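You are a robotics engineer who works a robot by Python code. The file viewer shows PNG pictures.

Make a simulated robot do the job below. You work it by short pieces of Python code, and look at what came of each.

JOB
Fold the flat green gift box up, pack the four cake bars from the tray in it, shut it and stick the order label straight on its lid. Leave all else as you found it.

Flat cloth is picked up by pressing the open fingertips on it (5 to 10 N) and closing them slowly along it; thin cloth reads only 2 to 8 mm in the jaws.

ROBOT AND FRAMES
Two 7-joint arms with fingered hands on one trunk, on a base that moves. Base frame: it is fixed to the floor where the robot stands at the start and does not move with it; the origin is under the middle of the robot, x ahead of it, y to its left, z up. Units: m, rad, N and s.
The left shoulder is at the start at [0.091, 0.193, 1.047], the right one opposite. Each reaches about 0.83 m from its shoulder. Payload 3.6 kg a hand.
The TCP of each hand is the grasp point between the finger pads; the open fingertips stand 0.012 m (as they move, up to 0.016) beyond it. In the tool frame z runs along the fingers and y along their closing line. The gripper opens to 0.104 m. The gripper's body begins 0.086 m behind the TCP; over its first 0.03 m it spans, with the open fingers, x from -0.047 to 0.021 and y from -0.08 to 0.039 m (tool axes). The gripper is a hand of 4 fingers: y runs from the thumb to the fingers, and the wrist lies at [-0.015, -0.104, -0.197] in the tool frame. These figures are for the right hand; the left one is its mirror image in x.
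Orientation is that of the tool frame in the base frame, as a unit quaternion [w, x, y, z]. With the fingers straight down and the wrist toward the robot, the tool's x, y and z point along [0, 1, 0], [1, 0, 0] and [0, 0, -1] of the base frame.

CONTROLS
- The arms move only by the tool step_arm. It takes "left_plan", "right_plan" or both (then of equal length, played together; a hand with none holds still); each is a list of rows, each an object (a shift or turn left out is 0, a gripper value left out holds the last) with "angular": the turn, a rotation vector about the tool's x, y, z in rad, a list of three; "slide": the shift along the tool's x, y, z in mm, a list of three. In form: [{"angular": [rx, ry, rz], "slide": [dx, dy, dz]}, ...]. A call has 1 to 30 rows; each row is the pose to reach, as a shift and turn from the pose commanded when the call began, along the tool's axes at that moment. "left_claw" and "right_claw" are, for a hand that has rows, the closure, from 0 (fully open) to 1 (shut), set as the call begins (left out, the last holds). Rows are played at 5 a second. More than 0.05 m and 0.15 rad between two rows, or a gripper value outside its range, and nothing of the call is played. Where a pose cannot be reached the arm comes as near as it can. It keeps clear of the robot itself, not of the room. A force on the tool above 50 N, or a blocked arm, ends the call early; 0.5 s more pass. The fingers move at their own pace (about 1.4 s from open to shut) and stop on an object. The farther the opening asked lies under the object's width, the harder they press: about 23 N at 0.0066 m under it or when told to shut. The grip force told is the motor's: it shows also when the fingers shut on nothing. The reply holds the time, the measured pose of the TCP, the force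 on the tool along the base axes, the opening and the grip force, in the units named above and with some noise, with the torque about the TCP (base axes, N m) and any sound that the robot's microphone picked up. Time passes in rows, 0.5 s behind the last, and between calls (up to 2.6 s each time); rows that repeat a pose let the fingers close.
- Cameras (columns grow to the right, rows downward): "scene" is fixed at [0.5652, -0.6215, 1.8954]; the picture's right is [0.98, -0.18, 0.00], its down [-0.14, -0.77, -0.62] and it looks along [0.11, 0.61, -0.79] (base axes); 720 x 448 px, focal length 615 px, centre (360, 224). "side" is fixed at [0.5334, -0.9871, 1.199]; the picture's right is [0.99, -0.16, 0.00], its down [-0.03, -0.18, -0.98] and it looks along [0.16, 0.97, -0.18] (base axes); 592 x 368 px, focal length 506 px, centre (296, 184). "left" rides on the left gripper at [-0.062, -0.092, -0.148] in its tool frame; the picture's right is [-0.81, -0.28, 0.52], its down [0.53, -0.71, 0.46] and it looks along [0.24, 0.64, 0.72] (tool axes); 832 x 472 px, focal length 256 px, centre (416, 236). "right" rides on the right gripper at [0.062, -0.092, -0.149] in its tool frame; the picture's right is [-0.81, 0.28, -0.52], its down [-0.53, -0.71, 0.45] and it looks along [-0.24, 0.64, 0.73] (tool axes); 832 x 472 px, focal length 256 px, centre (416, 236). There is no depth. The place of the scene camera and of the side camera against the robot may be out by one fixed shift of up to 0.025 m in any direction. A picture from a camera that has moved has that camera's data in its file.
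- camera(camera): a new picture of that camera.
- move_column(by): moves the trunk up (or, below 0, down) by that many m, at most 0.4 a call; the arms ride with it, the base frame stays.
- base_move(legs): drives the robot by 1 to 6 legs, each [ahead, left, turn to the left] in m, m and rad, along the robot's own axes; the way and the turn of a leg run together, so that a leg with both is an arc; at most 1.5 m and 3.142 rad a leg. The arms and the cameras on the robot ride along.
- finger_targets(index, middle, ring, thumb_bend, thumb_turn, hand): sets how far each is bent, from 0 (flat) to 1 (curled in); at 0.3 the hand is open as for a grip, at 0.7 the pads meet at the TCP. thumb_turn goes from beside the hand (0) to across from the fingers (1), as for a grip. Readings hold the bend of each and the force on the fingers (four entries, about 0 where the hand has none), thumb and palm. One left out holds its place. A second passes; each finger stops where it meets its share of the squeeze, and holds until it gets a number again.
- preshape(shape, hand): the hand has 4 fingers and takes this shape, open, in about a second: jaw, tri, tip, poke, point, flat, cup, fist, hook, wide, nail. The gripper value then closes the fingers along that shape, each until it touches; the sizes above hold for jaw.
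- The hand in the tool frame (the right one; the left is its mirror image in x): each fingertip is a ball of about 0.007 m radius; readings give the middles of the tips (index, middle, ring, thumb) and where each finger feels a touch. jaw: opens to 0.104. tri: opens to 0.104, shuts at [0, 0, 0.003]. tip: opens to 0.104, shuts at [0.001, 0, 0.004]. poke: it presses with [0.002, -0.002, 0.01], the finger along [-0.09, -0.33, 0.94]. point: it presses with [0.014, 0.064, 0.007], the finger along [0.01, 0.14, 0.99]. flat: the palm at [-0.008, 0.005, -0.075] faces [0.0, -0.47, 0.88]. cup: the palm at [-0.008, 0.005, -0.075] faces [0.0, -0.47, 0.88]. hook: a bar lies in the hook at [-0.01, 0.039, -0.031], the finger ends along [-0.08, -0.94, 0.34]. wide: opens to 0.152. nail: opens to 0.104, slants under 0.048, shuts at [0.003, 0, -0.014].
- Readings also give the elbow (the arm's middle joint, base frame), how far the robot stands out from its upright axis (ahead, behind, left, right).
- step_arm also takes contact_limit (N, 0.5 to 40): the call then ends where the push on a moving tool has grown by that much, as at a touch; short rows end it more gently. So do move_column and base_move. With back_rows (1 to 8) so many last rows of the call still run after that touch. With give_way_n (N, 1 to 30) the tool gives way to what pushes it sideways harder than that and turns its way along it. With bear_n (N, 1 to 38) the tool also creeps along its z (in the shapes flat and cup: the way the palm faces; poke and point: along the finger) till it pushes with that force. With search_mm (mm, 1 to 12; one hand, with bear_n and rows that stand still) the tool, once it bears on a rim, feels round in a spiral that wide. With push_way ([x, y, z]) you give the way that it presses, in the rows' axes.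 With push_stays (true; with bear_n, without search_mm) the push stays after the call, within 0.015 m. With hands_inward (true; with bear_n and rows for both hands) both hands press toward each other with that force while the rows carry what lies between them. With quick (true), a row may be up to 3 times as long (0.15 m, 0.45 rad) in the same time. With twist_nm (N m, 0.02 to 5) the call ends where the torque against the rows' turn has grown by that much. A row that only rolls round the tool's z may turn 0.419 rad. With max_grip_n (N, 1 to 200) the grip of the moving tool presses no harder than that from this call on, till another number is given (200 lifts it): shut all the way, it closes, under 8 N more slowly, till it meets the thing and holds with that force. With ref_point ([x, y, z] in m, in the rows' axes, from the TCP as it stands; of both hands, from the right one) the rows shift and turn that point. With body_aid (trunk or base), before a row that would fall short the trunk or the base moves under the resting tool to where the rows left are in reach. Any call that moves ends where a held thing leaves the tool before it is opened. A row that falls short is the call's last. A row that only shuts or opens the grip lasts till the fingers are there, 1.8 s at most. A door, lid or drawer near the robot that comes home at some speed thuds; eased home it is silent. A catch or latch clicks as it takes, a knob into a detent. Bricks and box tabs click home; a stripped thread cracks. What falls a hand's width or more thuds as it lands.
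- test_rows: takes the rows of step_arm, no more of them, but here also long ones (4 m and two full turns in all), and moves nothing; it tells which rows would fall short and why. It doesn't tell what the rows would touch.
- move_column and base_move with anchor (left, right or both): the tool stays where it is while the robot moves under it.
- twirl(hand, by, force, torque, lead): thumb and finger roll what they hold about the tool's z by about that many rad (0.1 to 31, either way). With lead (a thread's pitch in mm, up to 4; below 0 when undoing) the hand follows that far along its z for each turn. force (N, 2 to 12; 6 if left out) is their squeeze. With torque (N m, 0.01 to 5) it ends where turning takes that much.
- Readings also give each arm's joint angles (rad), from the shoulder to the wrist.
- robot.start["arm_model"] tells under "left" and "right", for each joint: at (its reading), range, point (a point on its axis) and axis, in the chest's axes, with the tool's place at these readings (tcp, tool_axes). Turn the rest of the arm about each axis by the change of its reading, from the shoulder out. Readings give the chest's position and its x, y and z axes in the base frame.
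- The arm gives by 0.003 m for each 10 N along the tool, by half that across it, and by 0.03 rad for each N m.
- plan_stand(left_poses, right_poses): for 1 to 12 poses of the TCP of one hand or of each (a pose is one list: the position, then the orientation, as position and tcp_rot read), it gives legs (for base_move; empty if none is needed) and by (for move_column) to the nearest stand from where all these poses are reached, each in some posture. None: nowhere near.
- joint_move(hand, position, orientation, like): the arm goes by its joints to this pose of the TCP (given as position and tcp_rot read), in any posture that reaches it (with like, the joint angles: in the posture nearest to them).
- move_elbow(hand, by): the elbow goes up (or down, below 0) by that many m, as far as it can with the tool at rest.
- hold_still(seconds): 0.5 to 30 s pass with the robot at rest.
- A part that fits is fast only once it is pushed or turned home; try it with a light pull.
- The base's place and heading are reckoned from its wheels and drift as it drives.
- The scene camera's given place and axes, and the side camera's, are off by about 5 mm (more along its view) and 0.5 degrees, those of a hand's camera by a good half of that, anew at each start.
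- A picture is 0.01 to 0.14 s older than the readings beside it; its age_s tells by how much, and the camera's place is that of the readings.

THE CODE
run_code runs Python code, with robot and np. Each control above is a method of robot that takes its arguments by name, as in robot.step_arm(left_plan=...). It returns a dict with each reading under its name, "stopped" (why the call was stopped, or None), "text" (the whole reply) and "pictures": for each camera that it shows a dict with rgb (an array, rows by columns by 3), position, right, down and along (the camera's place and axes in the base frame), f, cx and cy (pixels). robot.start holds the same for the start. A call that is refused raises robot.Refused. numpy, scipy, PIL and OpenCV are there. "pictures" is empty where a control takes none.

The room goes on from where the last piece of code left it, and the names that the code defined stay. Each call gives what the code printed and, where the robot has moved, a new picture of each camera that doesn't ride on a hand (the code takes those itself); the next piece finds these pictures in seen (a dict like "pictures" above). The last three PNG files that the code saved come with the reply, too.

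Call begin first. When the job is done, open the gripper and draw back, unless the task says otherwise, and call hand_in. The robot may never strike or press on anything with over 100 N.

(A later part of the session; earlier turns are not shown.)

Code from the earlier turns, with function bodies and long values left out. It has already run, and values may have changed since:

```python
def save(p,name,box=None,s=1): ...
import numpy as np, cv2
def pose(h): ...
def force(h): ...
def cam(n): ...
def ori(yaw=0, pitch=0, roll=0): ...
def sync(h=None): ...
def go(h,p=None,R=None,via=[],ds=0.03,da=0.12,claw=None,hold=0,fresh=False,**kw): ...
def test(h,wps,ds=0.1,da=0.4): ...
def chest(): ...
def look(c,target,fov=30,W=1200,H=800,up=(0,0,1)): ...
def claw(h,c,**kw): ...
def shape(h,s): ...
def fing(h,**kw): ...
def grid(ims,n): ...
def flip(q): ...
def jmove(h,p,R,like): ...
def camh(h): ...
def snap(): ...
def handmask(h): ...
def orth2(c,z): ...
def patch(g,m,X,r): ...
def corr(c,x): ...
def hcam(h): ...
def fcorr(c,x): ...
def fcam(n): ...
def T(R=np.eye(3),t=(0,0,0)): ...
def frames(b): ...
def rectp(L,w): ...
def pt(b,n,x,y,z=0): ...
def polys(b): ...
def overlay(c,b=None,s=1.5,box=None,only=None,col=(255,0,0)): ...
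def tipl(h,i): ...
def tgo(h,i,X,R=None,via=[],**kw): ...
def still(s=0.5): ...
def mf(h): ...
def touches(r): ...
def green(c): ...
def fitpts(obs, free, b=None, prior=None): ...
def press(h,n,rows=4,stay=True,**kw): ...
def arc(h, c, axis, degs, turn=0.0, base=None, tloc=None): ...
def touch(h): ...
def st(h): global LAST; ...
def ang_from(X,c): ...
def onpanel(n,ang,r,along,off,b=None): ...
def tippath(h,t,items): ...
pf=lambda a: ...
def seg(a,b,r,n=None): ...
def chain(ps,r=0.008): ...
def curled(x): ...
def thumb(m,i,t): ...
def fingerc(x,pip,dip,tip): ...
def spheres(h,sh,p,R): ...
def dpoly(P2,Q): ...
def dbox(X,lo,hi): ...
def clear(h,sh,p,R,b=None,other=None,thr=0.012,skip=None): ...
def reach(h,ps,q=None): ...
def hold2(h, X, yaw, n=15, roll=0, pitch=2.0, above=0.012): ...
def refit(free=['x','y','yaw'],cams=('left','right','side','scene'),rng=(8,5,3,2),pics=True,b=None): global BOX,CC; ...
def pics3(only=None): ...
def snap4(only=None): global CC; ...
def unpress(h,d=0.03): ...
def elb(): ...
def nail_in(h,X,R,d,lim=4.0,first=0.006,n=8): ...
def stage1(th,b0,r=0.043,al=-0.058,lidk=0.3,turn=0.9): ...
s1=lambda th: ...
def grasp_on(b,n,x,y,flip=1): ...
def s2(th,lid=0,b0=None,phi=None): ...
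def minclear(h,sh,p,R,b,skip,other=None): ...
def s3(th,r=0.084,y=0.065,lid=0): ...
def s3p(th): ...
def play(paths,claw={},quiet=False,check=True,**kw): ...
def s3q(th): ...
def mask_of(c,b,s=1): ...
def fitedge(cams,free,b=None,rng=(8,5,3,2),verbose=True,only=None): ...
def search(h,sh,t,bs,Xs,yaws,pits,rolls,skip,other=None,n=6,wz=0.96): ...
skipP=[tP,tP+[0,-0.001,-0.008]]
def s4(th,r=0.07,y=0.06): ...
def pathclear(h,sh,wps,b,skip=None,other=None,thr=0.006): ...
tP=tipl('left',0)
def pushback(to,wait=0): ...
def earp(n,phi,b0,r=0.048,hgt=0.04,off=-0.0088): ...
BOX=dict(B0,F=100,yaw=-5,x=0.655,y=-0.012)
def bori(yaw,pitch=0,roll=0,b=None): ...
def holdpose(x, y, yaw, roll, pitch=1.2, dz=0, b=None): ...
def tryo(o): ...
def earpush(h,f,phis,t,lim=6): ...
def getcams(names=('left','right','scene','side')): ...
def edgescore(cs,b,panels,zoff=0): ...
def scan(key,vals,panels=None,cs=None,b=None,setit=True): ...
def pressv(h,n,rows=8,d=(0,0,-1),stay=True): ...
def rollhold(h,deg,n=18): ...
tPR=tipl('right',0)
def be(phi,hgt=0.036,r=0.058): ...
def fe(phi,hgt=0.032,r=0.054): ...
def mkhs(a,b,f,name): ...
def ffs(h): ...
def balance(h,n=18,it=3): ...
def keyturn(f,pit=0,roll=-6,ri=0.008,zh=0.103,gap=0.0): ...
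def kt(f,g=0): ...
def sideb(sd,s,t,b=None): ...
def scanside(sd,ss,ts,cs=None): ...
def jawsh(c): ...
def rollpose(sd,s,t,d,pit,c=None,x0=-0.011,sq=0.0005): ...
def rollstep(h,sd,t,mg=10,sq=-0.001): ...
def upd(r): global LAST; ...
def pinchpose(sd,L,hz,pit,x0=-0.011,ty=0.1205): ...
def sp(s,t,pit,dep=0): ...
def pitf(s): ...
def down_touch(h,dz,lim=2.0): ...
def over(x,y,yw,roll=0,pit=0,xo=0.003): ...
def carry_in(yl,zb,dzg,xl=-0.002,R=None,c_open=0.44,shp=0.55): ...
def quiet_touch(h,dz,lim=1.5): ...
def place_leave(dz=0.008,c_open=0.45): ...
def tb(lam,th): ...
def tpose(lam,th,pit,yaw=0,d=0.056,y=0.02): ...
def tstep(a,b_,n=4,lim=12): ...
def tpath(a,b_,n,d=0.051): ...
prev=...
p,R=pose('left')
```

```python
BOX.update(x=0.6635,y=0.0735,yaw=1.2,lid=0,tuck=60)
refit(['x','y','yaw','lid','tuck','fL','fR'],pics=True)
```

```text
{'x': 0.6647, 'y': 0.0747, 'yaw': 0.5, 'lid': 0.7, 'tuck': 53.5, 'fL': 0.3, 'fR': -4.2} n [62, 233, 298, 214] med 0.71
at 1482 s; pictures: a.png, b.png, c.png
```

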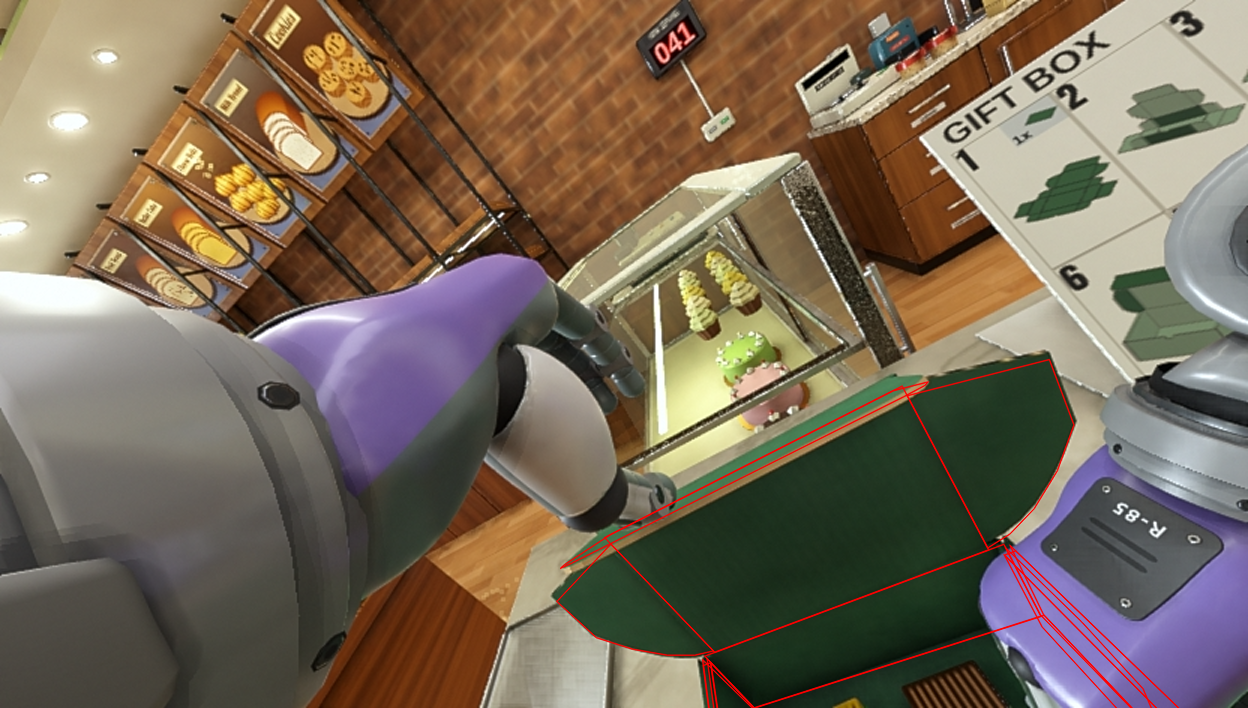

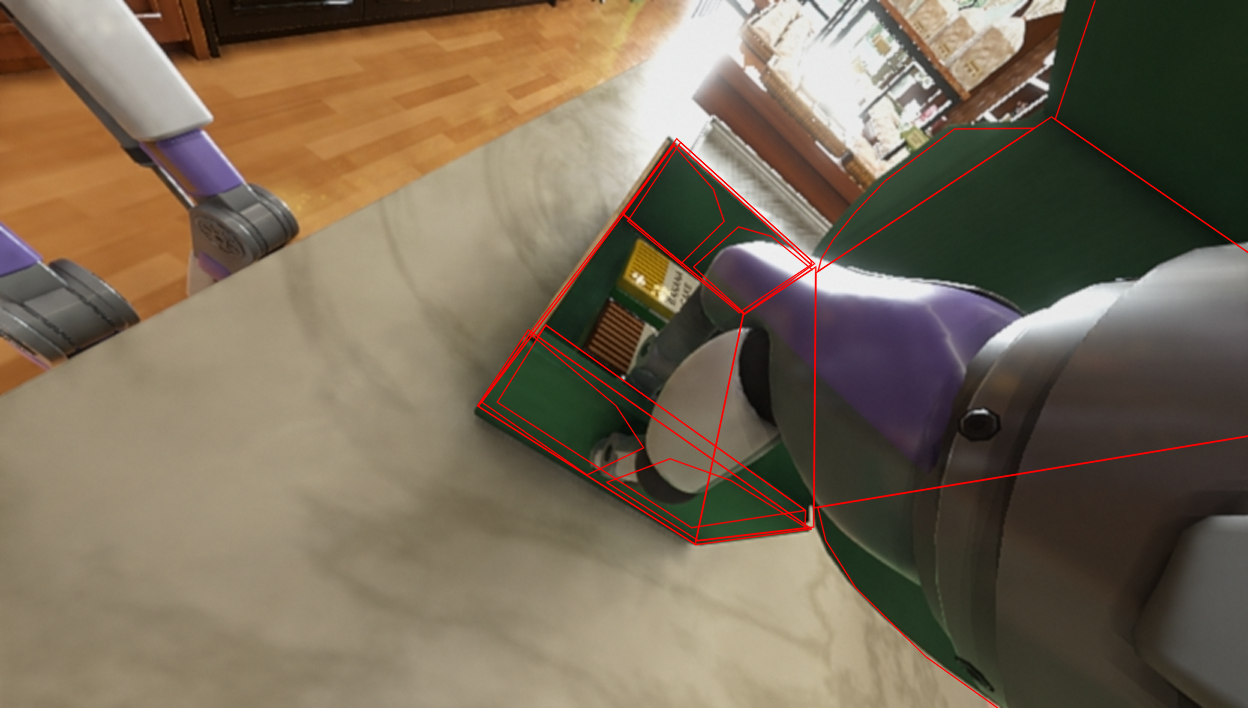

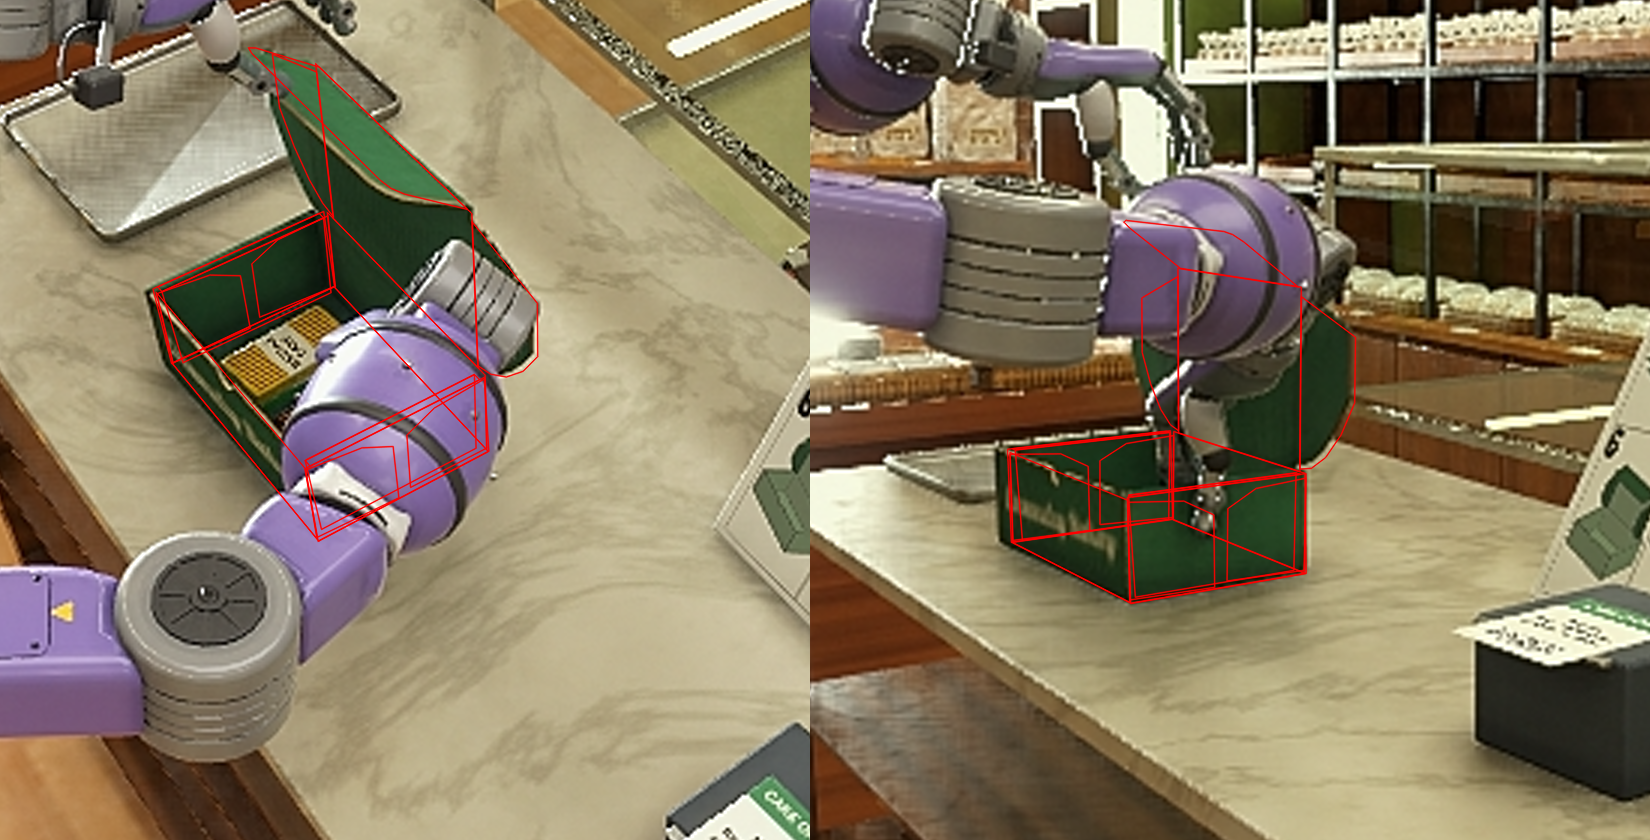

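```python
BOX.update(x=0.6645,y=0.0735,yaw=0.8,lid=0.5,tuck=55,fL=0,fR=-3)
def tpath(a,b_,n,d=0.055):
    return [tpose(*(np.array(a)+(np.array(b_)-np.array(a))*k/n),d=d)[1:] for k in range(1,n+1)]
b,p,R=tpose(0.5,55,58,d=0.055)
pre=p-R[:,2]*0.04
print(test('left',[(pre,R),(p,R)]+tpath((0.5,55,58),(2,78,80),2)+tpath((2,78,80),(2,102,94),2)))
go('left',pre,R)
go('left',p,R,ds=0.015,contact_limit=3)
st('left')
claw('left',1.0,max_grip_n=14)
st('left')
def tq(h):
    import re,json
    l=[l for l in LAST['text'].split('\n') if l.startswith(h+'_ft_torque')][0]
    v=np.array(json.loads(l.split(':',1)[1])); return v@np.array([-0.41,0.912,0])
print(tq('left'))
save(look(hcam('left'),p,60),'a.png')
```

```text
every row is in reach
left fingertips at the last pose, as now bent (base frame): [[0.566, 0.41, 1.077], [0.558, 0.426, 1.077], [0.547, 0.439, 1.077], [0.566, 0.417, 1.021]]
  > left joints allow a turn about the tool's z of: [1.571, -1.571]
left p [0.6612 0.0937 1.1143] z [ 0.85  0.01 -0.53] y [0.53 0.01 0.85] F [ 0.3 -0.3  0.8] open 0.0408 ff [0.0, 0.1, 0.0, 0.1, 0.0, 0.1]
  > left joints allow a turn about the tool's z of: [1.745, -1.745]
left p [0.6956 0.0937 1.0933] z [ 0.85  0.01 -0.53] y [0.53 0.01 0.85] F [-0.5  0.3  0.4] open 0.0408 ff [0.0, 0.0, 0.1, 0.0, 0.0, 0.1]
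left F [ 0.37 -0.26  0.14] idx [0.7132 0.0879 1.1157] thb [0.6831 0.0936 1.0687] ff [0.1, 0.0, 0.1, 0.1, 0.1, 0.1] None []
left F [-0.25 -0.82  0.05] idx [0.7016 0.0874 1.0953] thb [0.6938 0.0923 1.0848] ff [6.9, 2.4, 4.6, 0.0, 13.7, 0.0] left_touch: [[-0.0042, -0.0021, 0.0031], [0.0114, -0.0025, 0.0036], [0.028, -0.0018, 0.0011], [0.0003, -0.0048, 0.0025]] []
-0.017739999999999995
at 1488 s; pictures: scene, side, a.png
```

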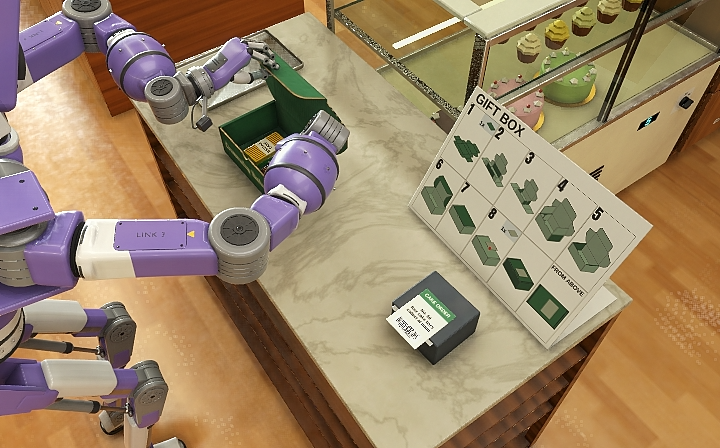

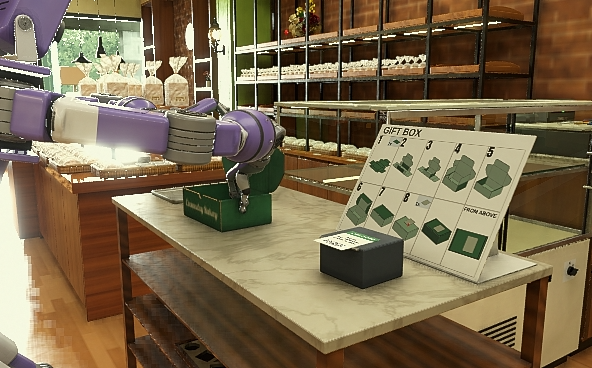

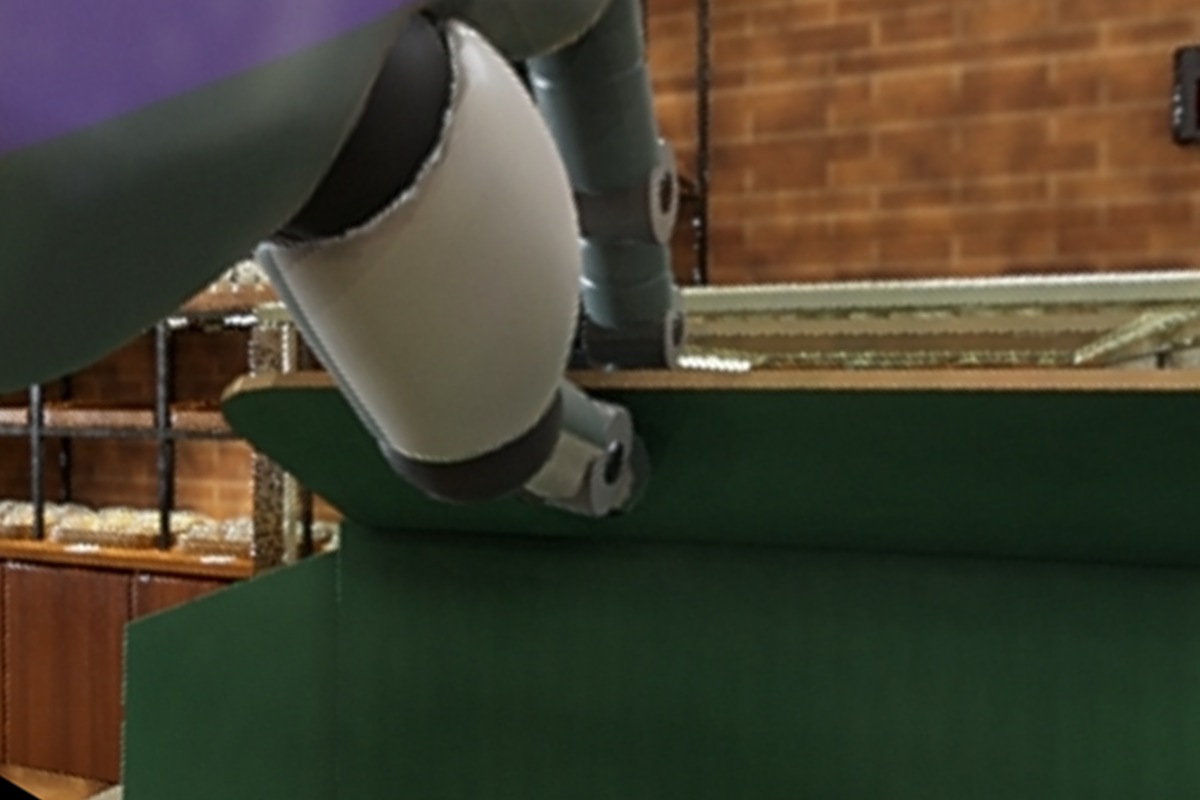

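```python
prev=(0.5,55,58)
for t in [(1,66,69),(2,78,80),(2,89,88),(2,99,94)]:
    tstep(prev,t,n=2,lim=10); prev=t
    print('   mean',np.round(mf('left'),2),'tq',round(tq('left'),3)); 
elb()
BOX.update(lid=2,tuck=101)
refit(['x','y','yaw','lid','tuck'],pics=True)
```

```text
> left joints allow a turn about the tool's z of: [1.92, -2.094]
left p [0.688  0.0944 1.0836] z [ 0.93  0.01 -0.36] y [0.36 0.   0.93] F [-0.7 -0.5  2. ] open 0.0 ff [7.2, 2.4, 5.1, 0.0, 13.4, 0.0]
(1, 66, 69) p [0.688  0.0944 1.0836] FL [-0.66 -0.47  2.  ] FR [ 0.41 -0.3   4.  ] [ 7.2  2.4  5.1  0.  13.4  0. ] None
   mean [-0.28 -0.82  1.62] tq -0.013
  > left joints allow a turn about the tool's z of: [2.269, -2.618]
left p [0.6826 0.0935 1.0723] z [ 0.98  0.02 -0.17] y [ 0.17 -0.    0.99] F [-0.3 -0.1  3.2] open 0.0 ff [7.5, 2.8, 5.2, 0.0, 12.9, 0.0]
(2, 78, 80) p [0.6826 0.0935 1.0723] FL [-0.27 -0.1   3.2 ] FR [ 0.72 -0.11  3.1 ] [ 7.5  2.8  5.2  0.  12.9  0. ] None
   mean [-0.96  0.44  2.08] tq -0.025
  > left joints allow a turn about the tool's z of: [5.236, -2.618]
left p [0.6809 0.0931 1.0611] z [ 1.    0.01 -0.04] y [ 0.04 -0.    1.  ] F [-0.7 -0.   3.2] open 0.0 ff [7.9, 2.5, 5.7, 0.0, 13.0, 0.0]
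(2, 89, 88) p [0.6809 0.0931 1.0611] FL [-0.67 -0.02  3.2 ] FR [0.56 0.73 3.1 ] [ 7.9  2.5  5.7  0.  13.   0. ] None
   mean [-0.66 -0.22  3.72] tq -0.025
  > left joints allow a turn about the tool's z of: [4.887, -2.443]
left p [0.6807 0.0918 1.052 ] z [1.   0.01 0.07] y [-0.07 -0.    1.  ] F [-1.8 -1.1  3.9] open 0.0 ff [8.5, 2.7, 6.0, 0.0, 13.4, 0.1]
(2, 99, 94) p [0.6807 0.0918 1.052 ] FL [-1.84 -1.14  3.9 ] FR [-0.09  0.04  3.8 ] [ 8.5  2.7  6.   0.  13.4  0.1] None
   mean [-0.44 -0.41  4.02] tq -0.081
elbows [0.435 0.364 1.052] [ 0.421 -0.273  1.101]
{'x': 0.6634, 'y': 0.0729, 'yaw': 1.2, 'lid': 4.1, 'tuck': 102.4} n [26, 296, 294, 163] med 0.7
at 1493 s; pictures: scene, side, a.png, b.png, c.png
```

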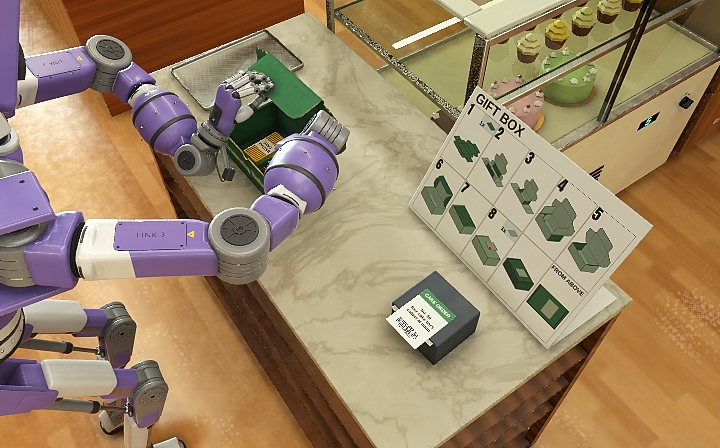

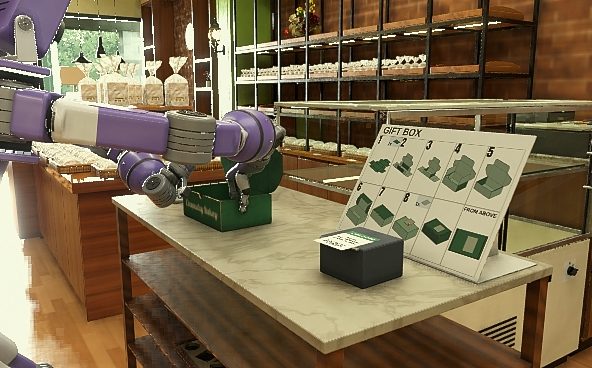

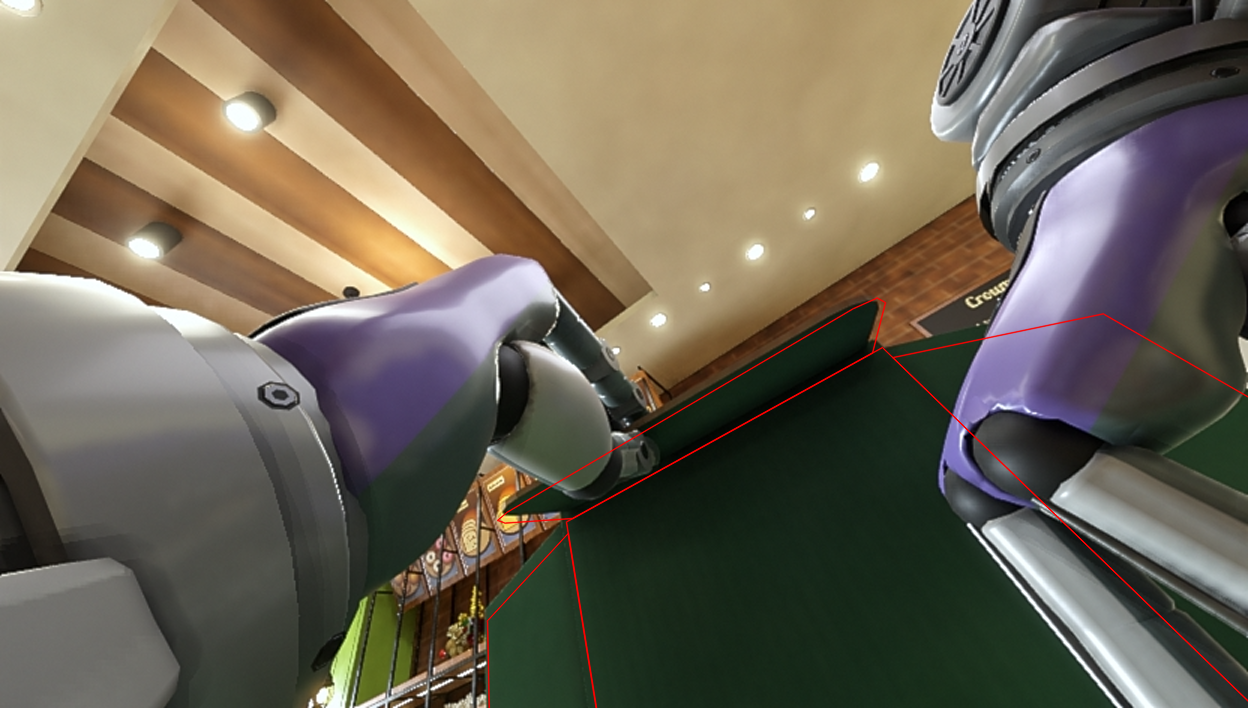

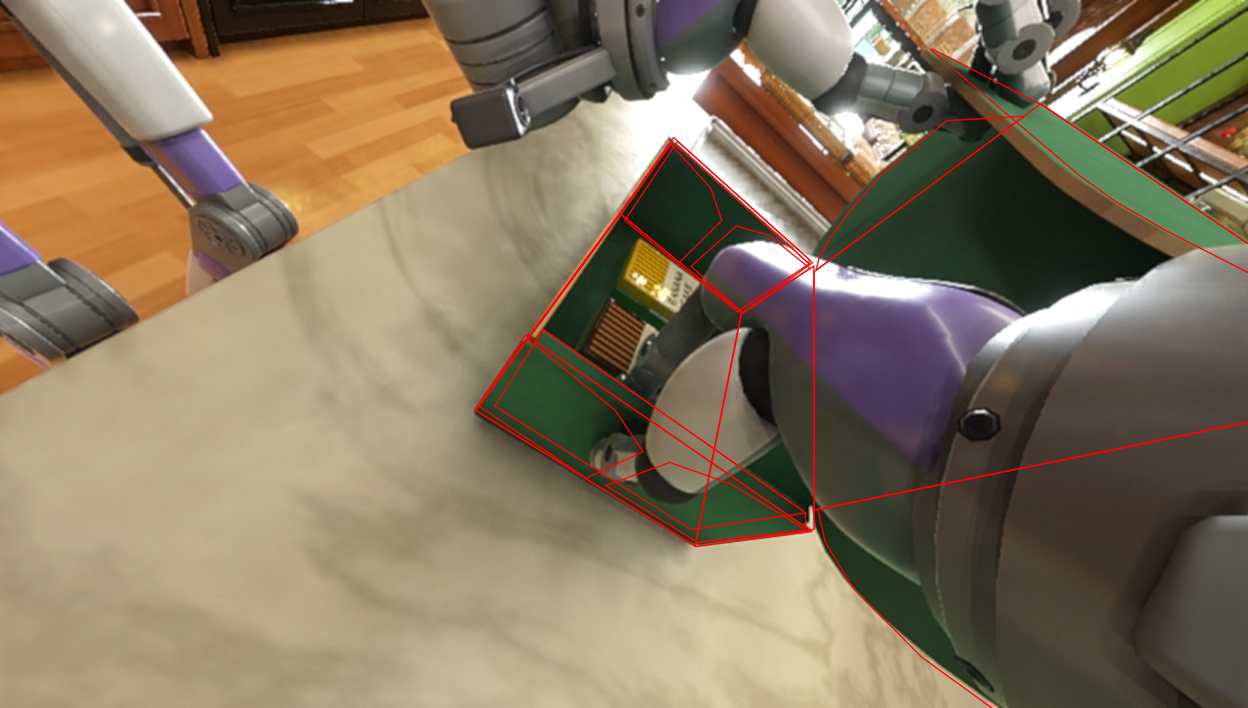

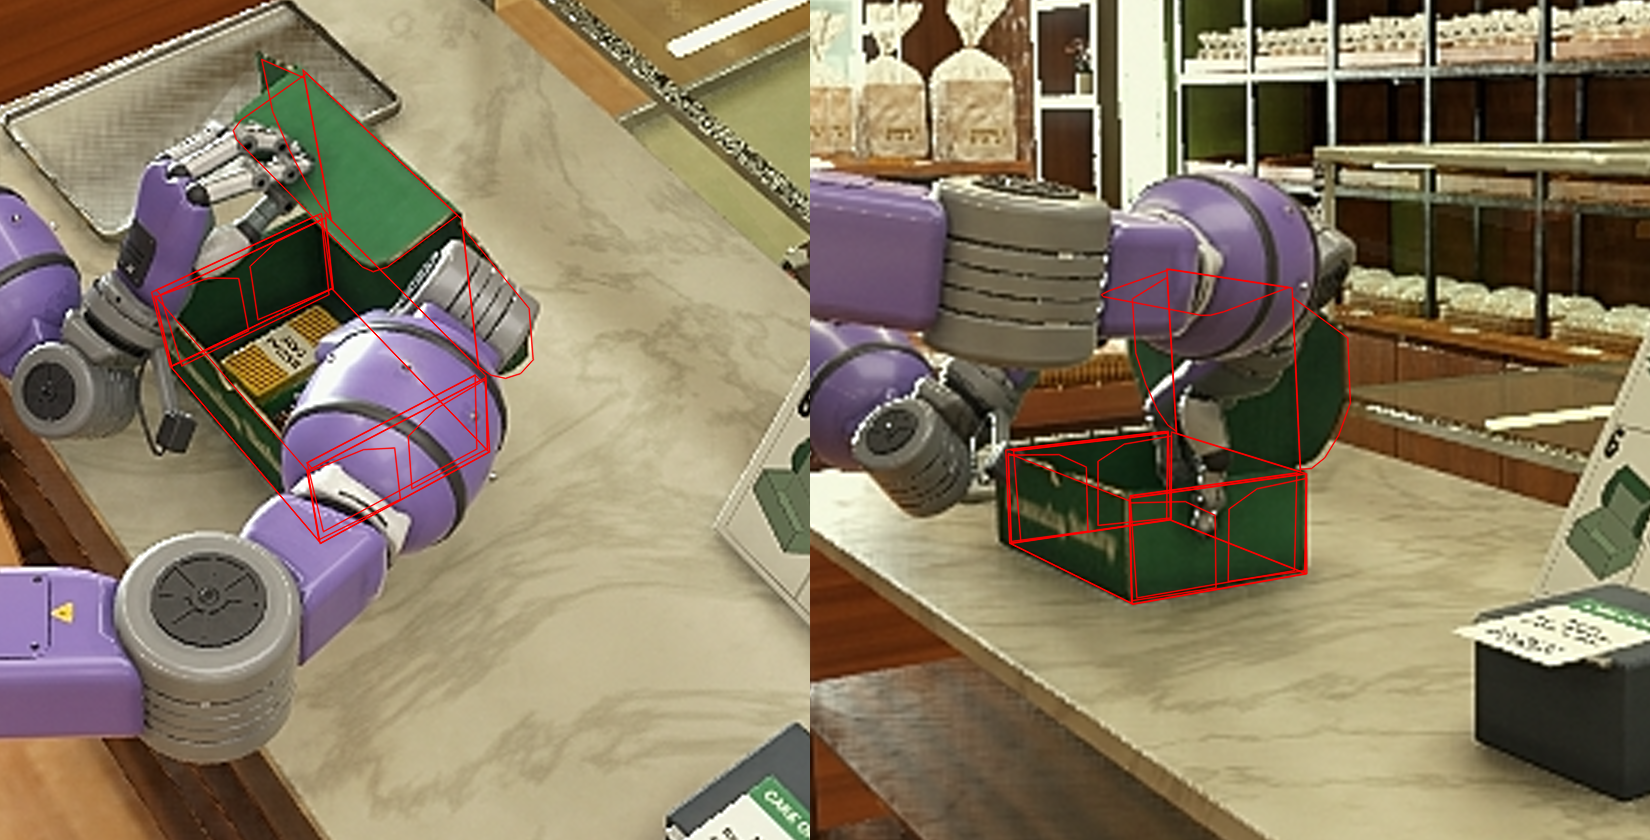

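```python
claw('left',0.45); st('left')
p,R=pose('left')
go('left',p+np.array([-0.005,0,0.012]),bori(0,86)); st('left')
go('left',p+np.array([-0.06,0.01,0.03]),bori(0,72)); st('left')
go('left',np.array([0.58,0.20,1.12]),ori(-30,25))
BOX.update(lid=0.5,tuck=73)
refit(['x','y','yaw','lid','tuck'],pics=True)
```

```text
left F [ 0.16 -0.24  0.15] idx [0.6833 0.0855 1.0878] thb [0.6867 0.0912 1.0152] ff [0.1, 0.0, 0.1, 0.0, 0.1, 0.1] None []
  > left joints allow a turn about the tool's z of: [2.443, -2.618]
left p [0.6752 0.0912 1.064 ] z [ 1.    0.02 -0.08] y [0.08 0.   1.  ] F [-0.3 -0.3 -0.2] open 0.058 ff [0.0, 0.1, 0.0, 0.1, 0.0, 0.1]
left F [-0.32  0.29  0.09] idx [0.682  0.0852 1.0997] thb [0.6755 0.0909 1.0273] ff [0.1, 0.0, 0.0, 0.1, 0.0, 0.1] None []
  > left joints allow a turn about the tool's z of: [4.538, -1.92]
left p [0.6197 0.1017 1.0821] z [ 0.95  0.02 -0.31] y [0.31 0.01 0.95] F [ 0.1 -0.  -0.8] open 0.058 ff [0.0, 0.1, 0.0, 0.1, 0.0, 0.0]
left F [-0.24 -0.04 -0.15] idx [0.635  0.0955 1.1152] thb [0.6112 0.1008 1.0465] ff [0.0, 0.0, 0.1, 0.0, 0.0, 0.1] None []
  > left joints allow a turn about the tool's z of: [3.665, -2.094]
left p [0.5778 0.1991 1.1195] z [ 0.36 -0.21 -0.91] y [ 0.78 -0.46  0.42] F [ 0.2 -0.2 -0.1] open 0.058 ff [0.1, 0.0, 0.0, 0.0, 0.0, 0.0]
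{'x': 0.6629, 'y': 0.0773, 'yaw': 1.4, 'lid': 2.6, 'tuck': 74.3} n [310, 92, 310, 220] med 0.37
at 1501 s; pictures: scene, side, a.png, b.png, c.png
```

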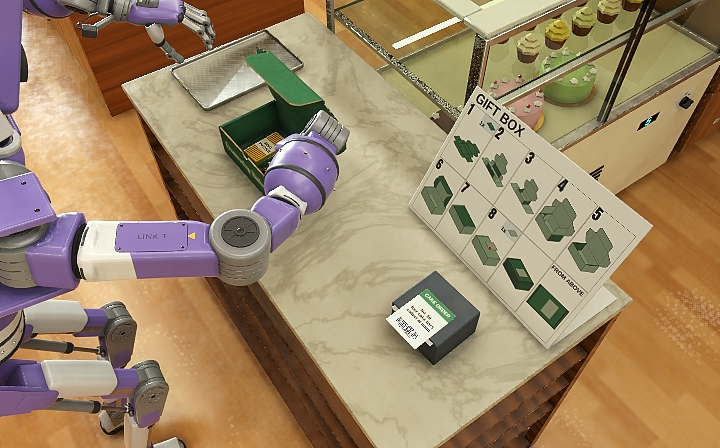

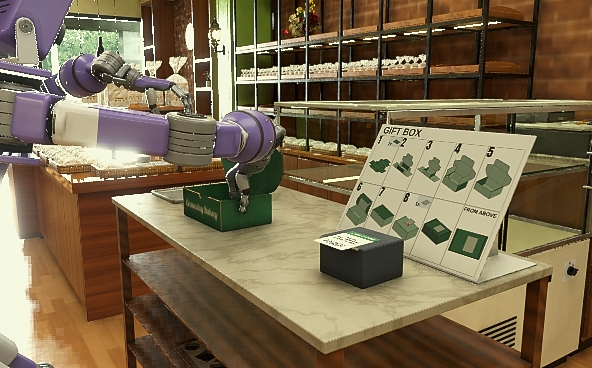

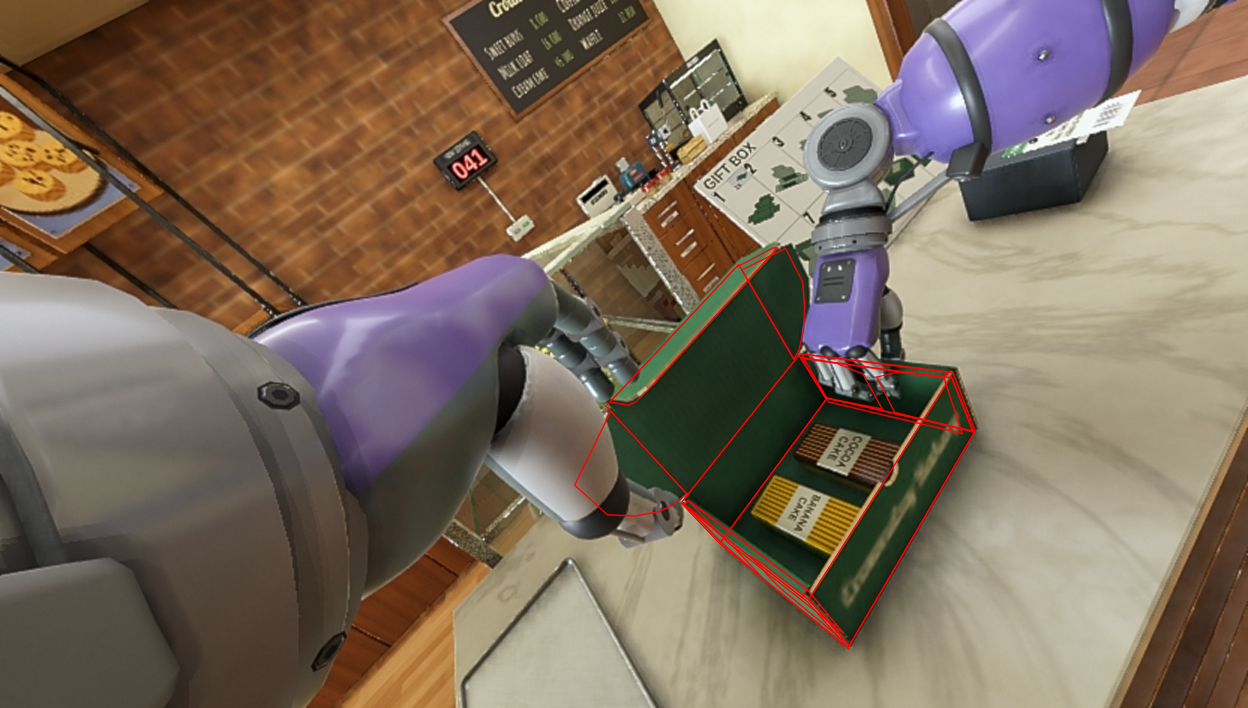

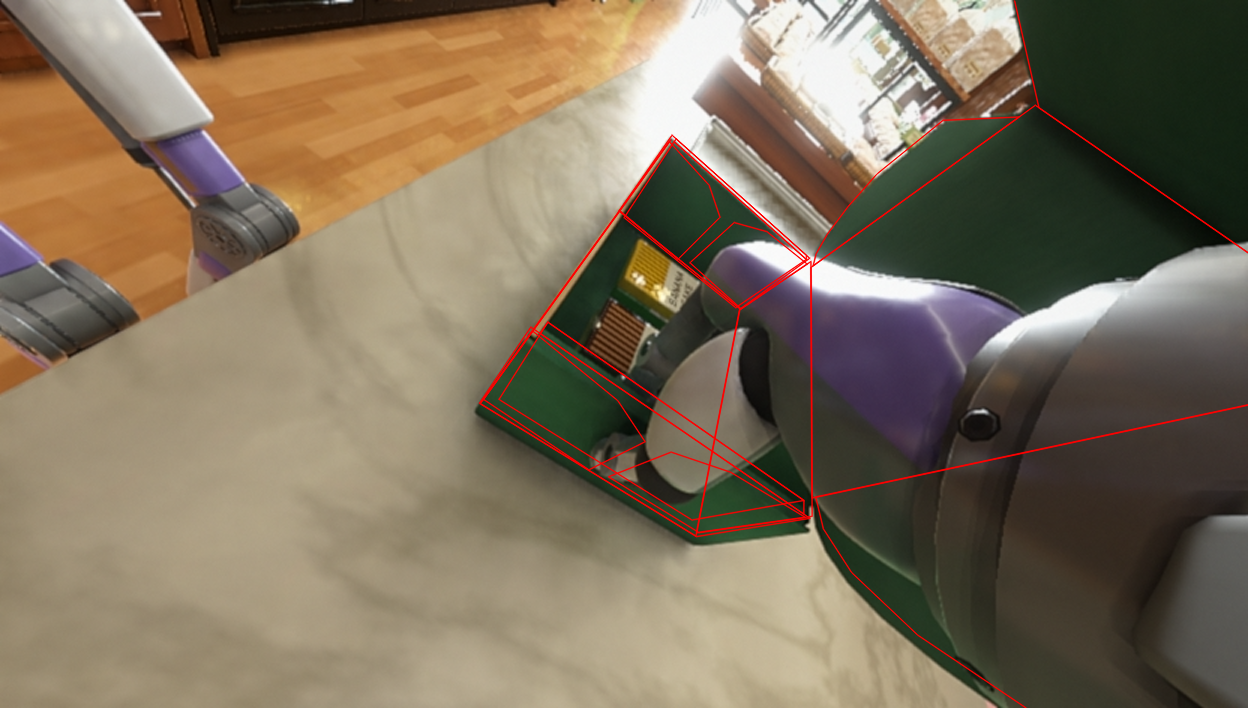

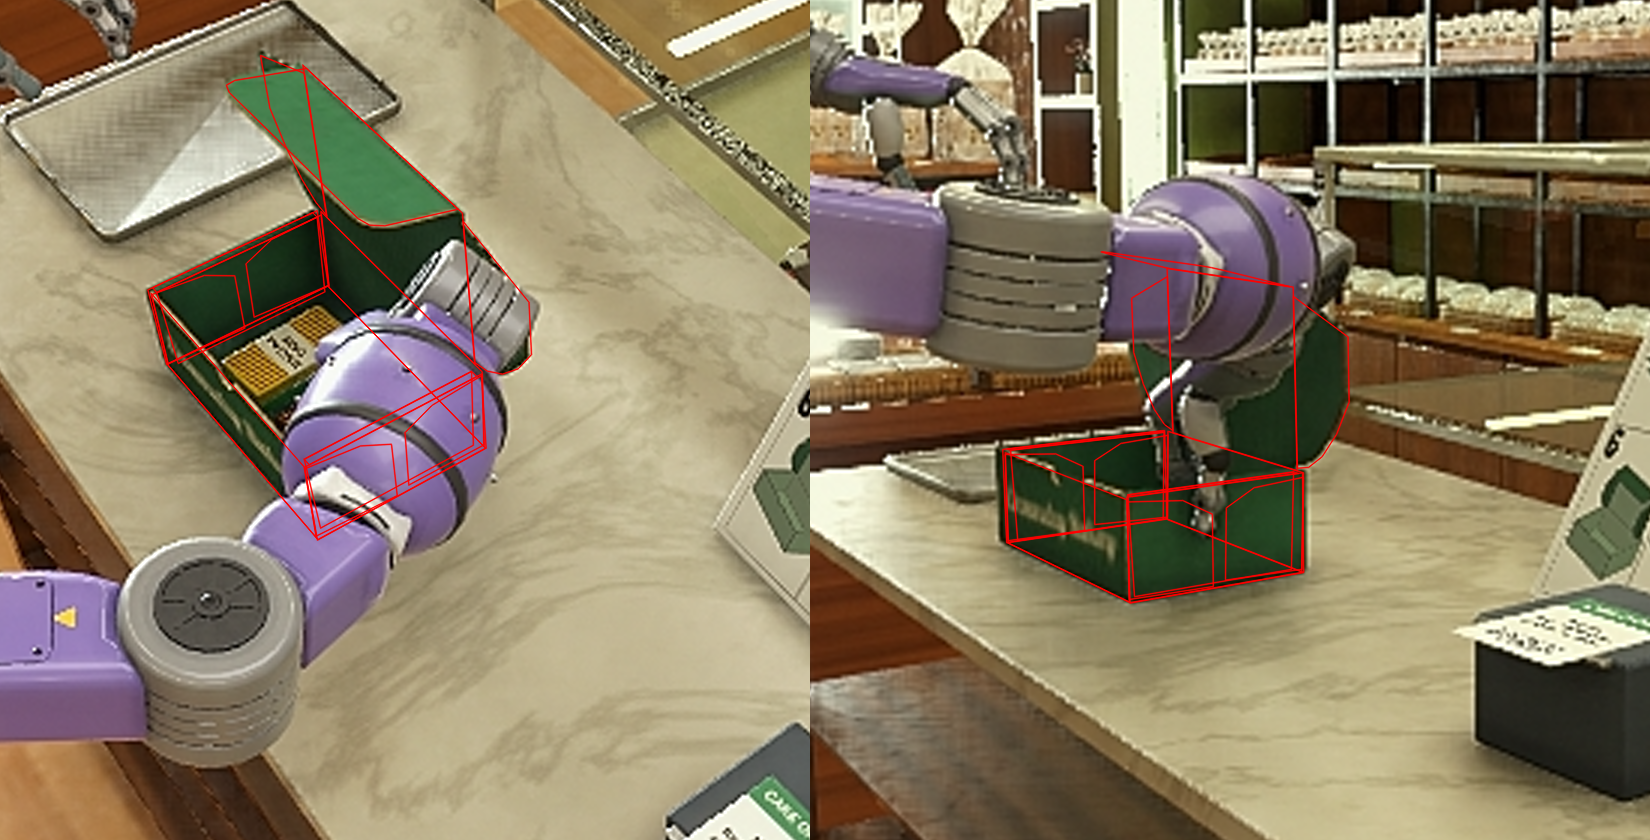

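```python
go('left',np.array([0.56,0.31,1.10]),ori(-60,20))
shape('left','point')
r=robot.base_move(legs=[[0.09,0,0]],anchor='right'); upd(r); sync()
print(r['stopped'],chest()[0]); elb()
pressv('right',4)
refit(['x','y','yaw','lid','tuck','fL'],pics=False)
def flapX(f,phi,r=0.048,l=0.083,off=0.0085,b=None):
    b=dict(BOX if b is None else b); b[f]=phi
    return b,pt(b,f,r,-l if f=='fL' else l,-off)
for ph in [0,60,120]: print(flapX('fL',ph)[1])
print(tP,tPR,skipP)
bs,Xs=zip(*[flapX('fL',ph) for ph in [0,30,60,90,120]])
pr,Rr=pose('right')
print(search('left','point',tP,bs,Xs,[-110,-100,-90,-80,-70],[10,20,30,40,50],[-15,0,15],skipP,other=('right','jaw1',pr,Rr),n=10))
```

```text
> left joints allow a turn about the tool's z of: [2.618, -3.491]
left p [0.5589 0.3116 1.0998] z [ 0.16 -0.3  -0.94] y [ 0.47 -0.81  0.34] F [-0.1 -0.   0.2] open 0.058 ff [0.1, 0.0, 0.1, 0.1, 0.0, 0.0]
None [0.2261 0.0727 1.1577]
elbows [0.327 0.567 1.163] [ 0.462 -0.333  1.101]
{'x': 0.6649, 'y': 0.0765, 'yaw': 0.1, 'lid': 3.4, 'tuck': 71.8, 'fL': 2.6} n [270, 178, 281, 258] med 0.66
[0.747  0.2247 1.0017]
[0.7012 0.208  1.0005]
[0.6928 0.1599 1.0002]
[-0.0137  0.0631 -0.0003] [ 0.0139  0.0631 -0.0007] [array([-0.0135,  0.063 ,  0.0005]), array([-0.0135,  0.062 , -0.0075])]
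    (2, 'fL') -80 10 -15 0.5 0.57 1.15
    (2, 'fL') -80 20 -15 0.5 0.58 1.11
    (1, 'fL') -80 30 -15 0.51 0.58 1.07
    (1, 'fL') -70 10 -15 0.47 0.54 1.15
    (0, 'fL') -90 10 0 0.49 0.55 1.16
    (0, 'fL') -90 20 0 0.49 0.56 1.13
    (0, 'fL') -90 30 0 0.5 0.57 1.09
    (0, 'fL') -70 20 -15 0.47 0.54 1.11
    (-1, 'fL') -90 40 0 0.51 0.58 1.04
    (-1, 'fL') -70 30 -15 0.47 0.54 1.07
None
at 1508 s; pictures: scene, side
```

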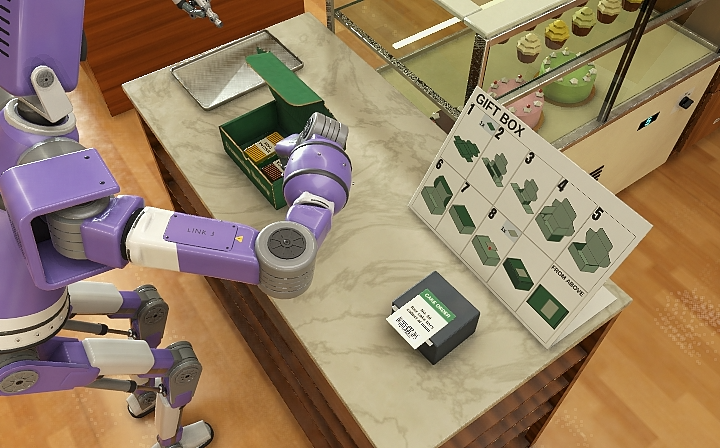

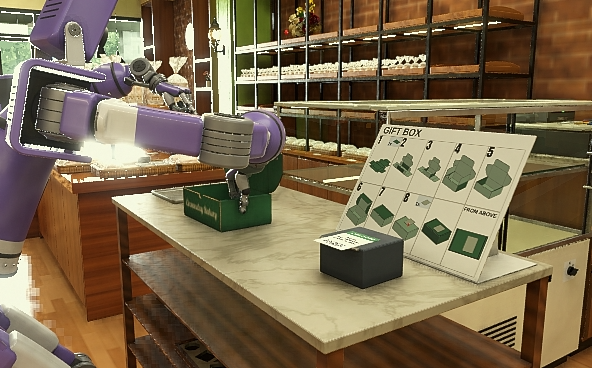

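```python
Rf=bori(-90,25,0)
for ph in [-15,0,15,30,60,90,105,120,128]:
    b,X=flapX('fL',ph); p=X-Rf@tP
    print(ph,clear('left','point',p,Rf,b,other=('right','jaw1',pr,Rr),thr=0.02,skip=skipP))
X0=flapX('fL',0,off=0.02)[1]
Xa=X0+np.array([0.0,0.06,0.03])
wps=[(Xa-Rf@tP,Rf),(X0-Rf@tP,Rf)]+[(flapX('fL',ph)[1]-Rf@tP,Rf) for ph in [30,60,90,120]]
print(test('left',wps))
print(pathclear('left','point',[pose('left')]+wps[:2],BOX,thr=0.015))
```

```text
-15 {'fL': (-6, [-13, 53, -30])}
0 {'fL': (0, [-13, 57, -16])}
15 {'fL': (3, [-13, 57, -16])}
30 {'fL': (5, [-13, 57, -16])}
60 {'fL': (9, [-13, 57, -16])}
90 {'fL': (11, [-13, 57, -16])}
105 {'fL': (10, [-13, 57, -16])}
120 {'lid': (18, [28, 27, -29]), 'fL': (8, [-13, 57, -16])}
128 {'lid': (12, [28, 27, -29]), 'fL': (7, [-13, 57, -16])}
every row is in reach
left fingertips at the last pose, as now bent (base frame): [[0.543, 0.482, 0.997], [0.528, 0.57, 1.024], [0.54, 0.58, 1.026], [0.523, 0.515, 1.012]]
{'fL': (13, [-13, 60, -10])}
at 1508 s; pictures: scene, side
```

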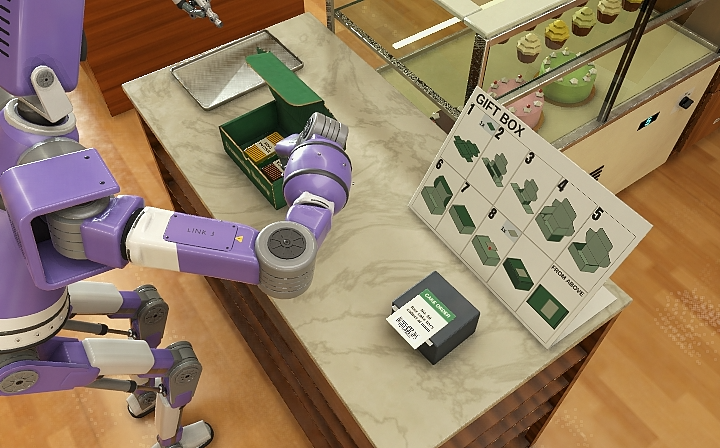

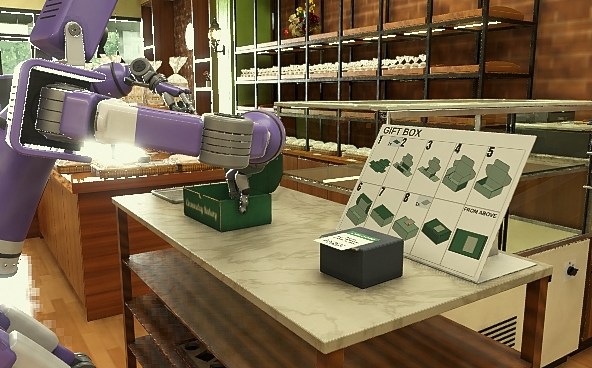

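```python
go('left',wps[1][0],Rf,via=[wps[0]]); st('left')
LID0=BOX['lid']
def fX(f,ph,r=0.05):
    b=dict(BOX); b['lid']=LID0+10*np.cos(np.radians(ph))*min(1,max(ph,0)/28)
    return flapX(f,ph,r=r,b=b)[1]
def fpush(h,f,phs,R,t,lim=4):
    w=[(fX(f,ph)-R@t,R) for ph in phs]
    go(h,w[-1][0],R,via=w[:-1],ds=0.01,hold=2,contact_limit=lim)
    print(phs[-1],'mean',np.round(mf(h),2),LAST['stopped'])
fpush('left','fL',[0,15,30,45,60],Rf,tP)
BOX.update(fL=60,lid=LID0+5)
snap4()
```

```text
> left joints allow a turn about the tool's z of: [0.175, -4.014]
left p [0.7722 0.2799 0.9761] z [-0.   -0.42 -0.91] y [ 0.   -0.91  0.42] F [-0.1  0.  -0.5] open 0.0001 ff [0.1, 0.0, 0.1, 0.0, 0.0, 0.0]
left F [0.34 0.32 0.01] idx [0.7593 0.2253 0.9981] thb [0.755  0.2634 1.0138] ff [0.1, 0.1, 0.0, 0.0, 0.0, 0.0] None []
  > left joints allow a turn about the tool's z of: [1.745, -4.538]
left p [0.7062 0.2668 0.9708] z [-0.   -0.42 -0.91] y [ 0.   -0.91  0.42] F [2.3 2.1 0.4] open 0.0963 ff [2.6, 0.1, 0.0, 0.1, 0.0, 0.0]
60 mean [1.76 2.23 1.06] None
at 1514 s; pictures: scene, side, a.png, b.png, c.png
```

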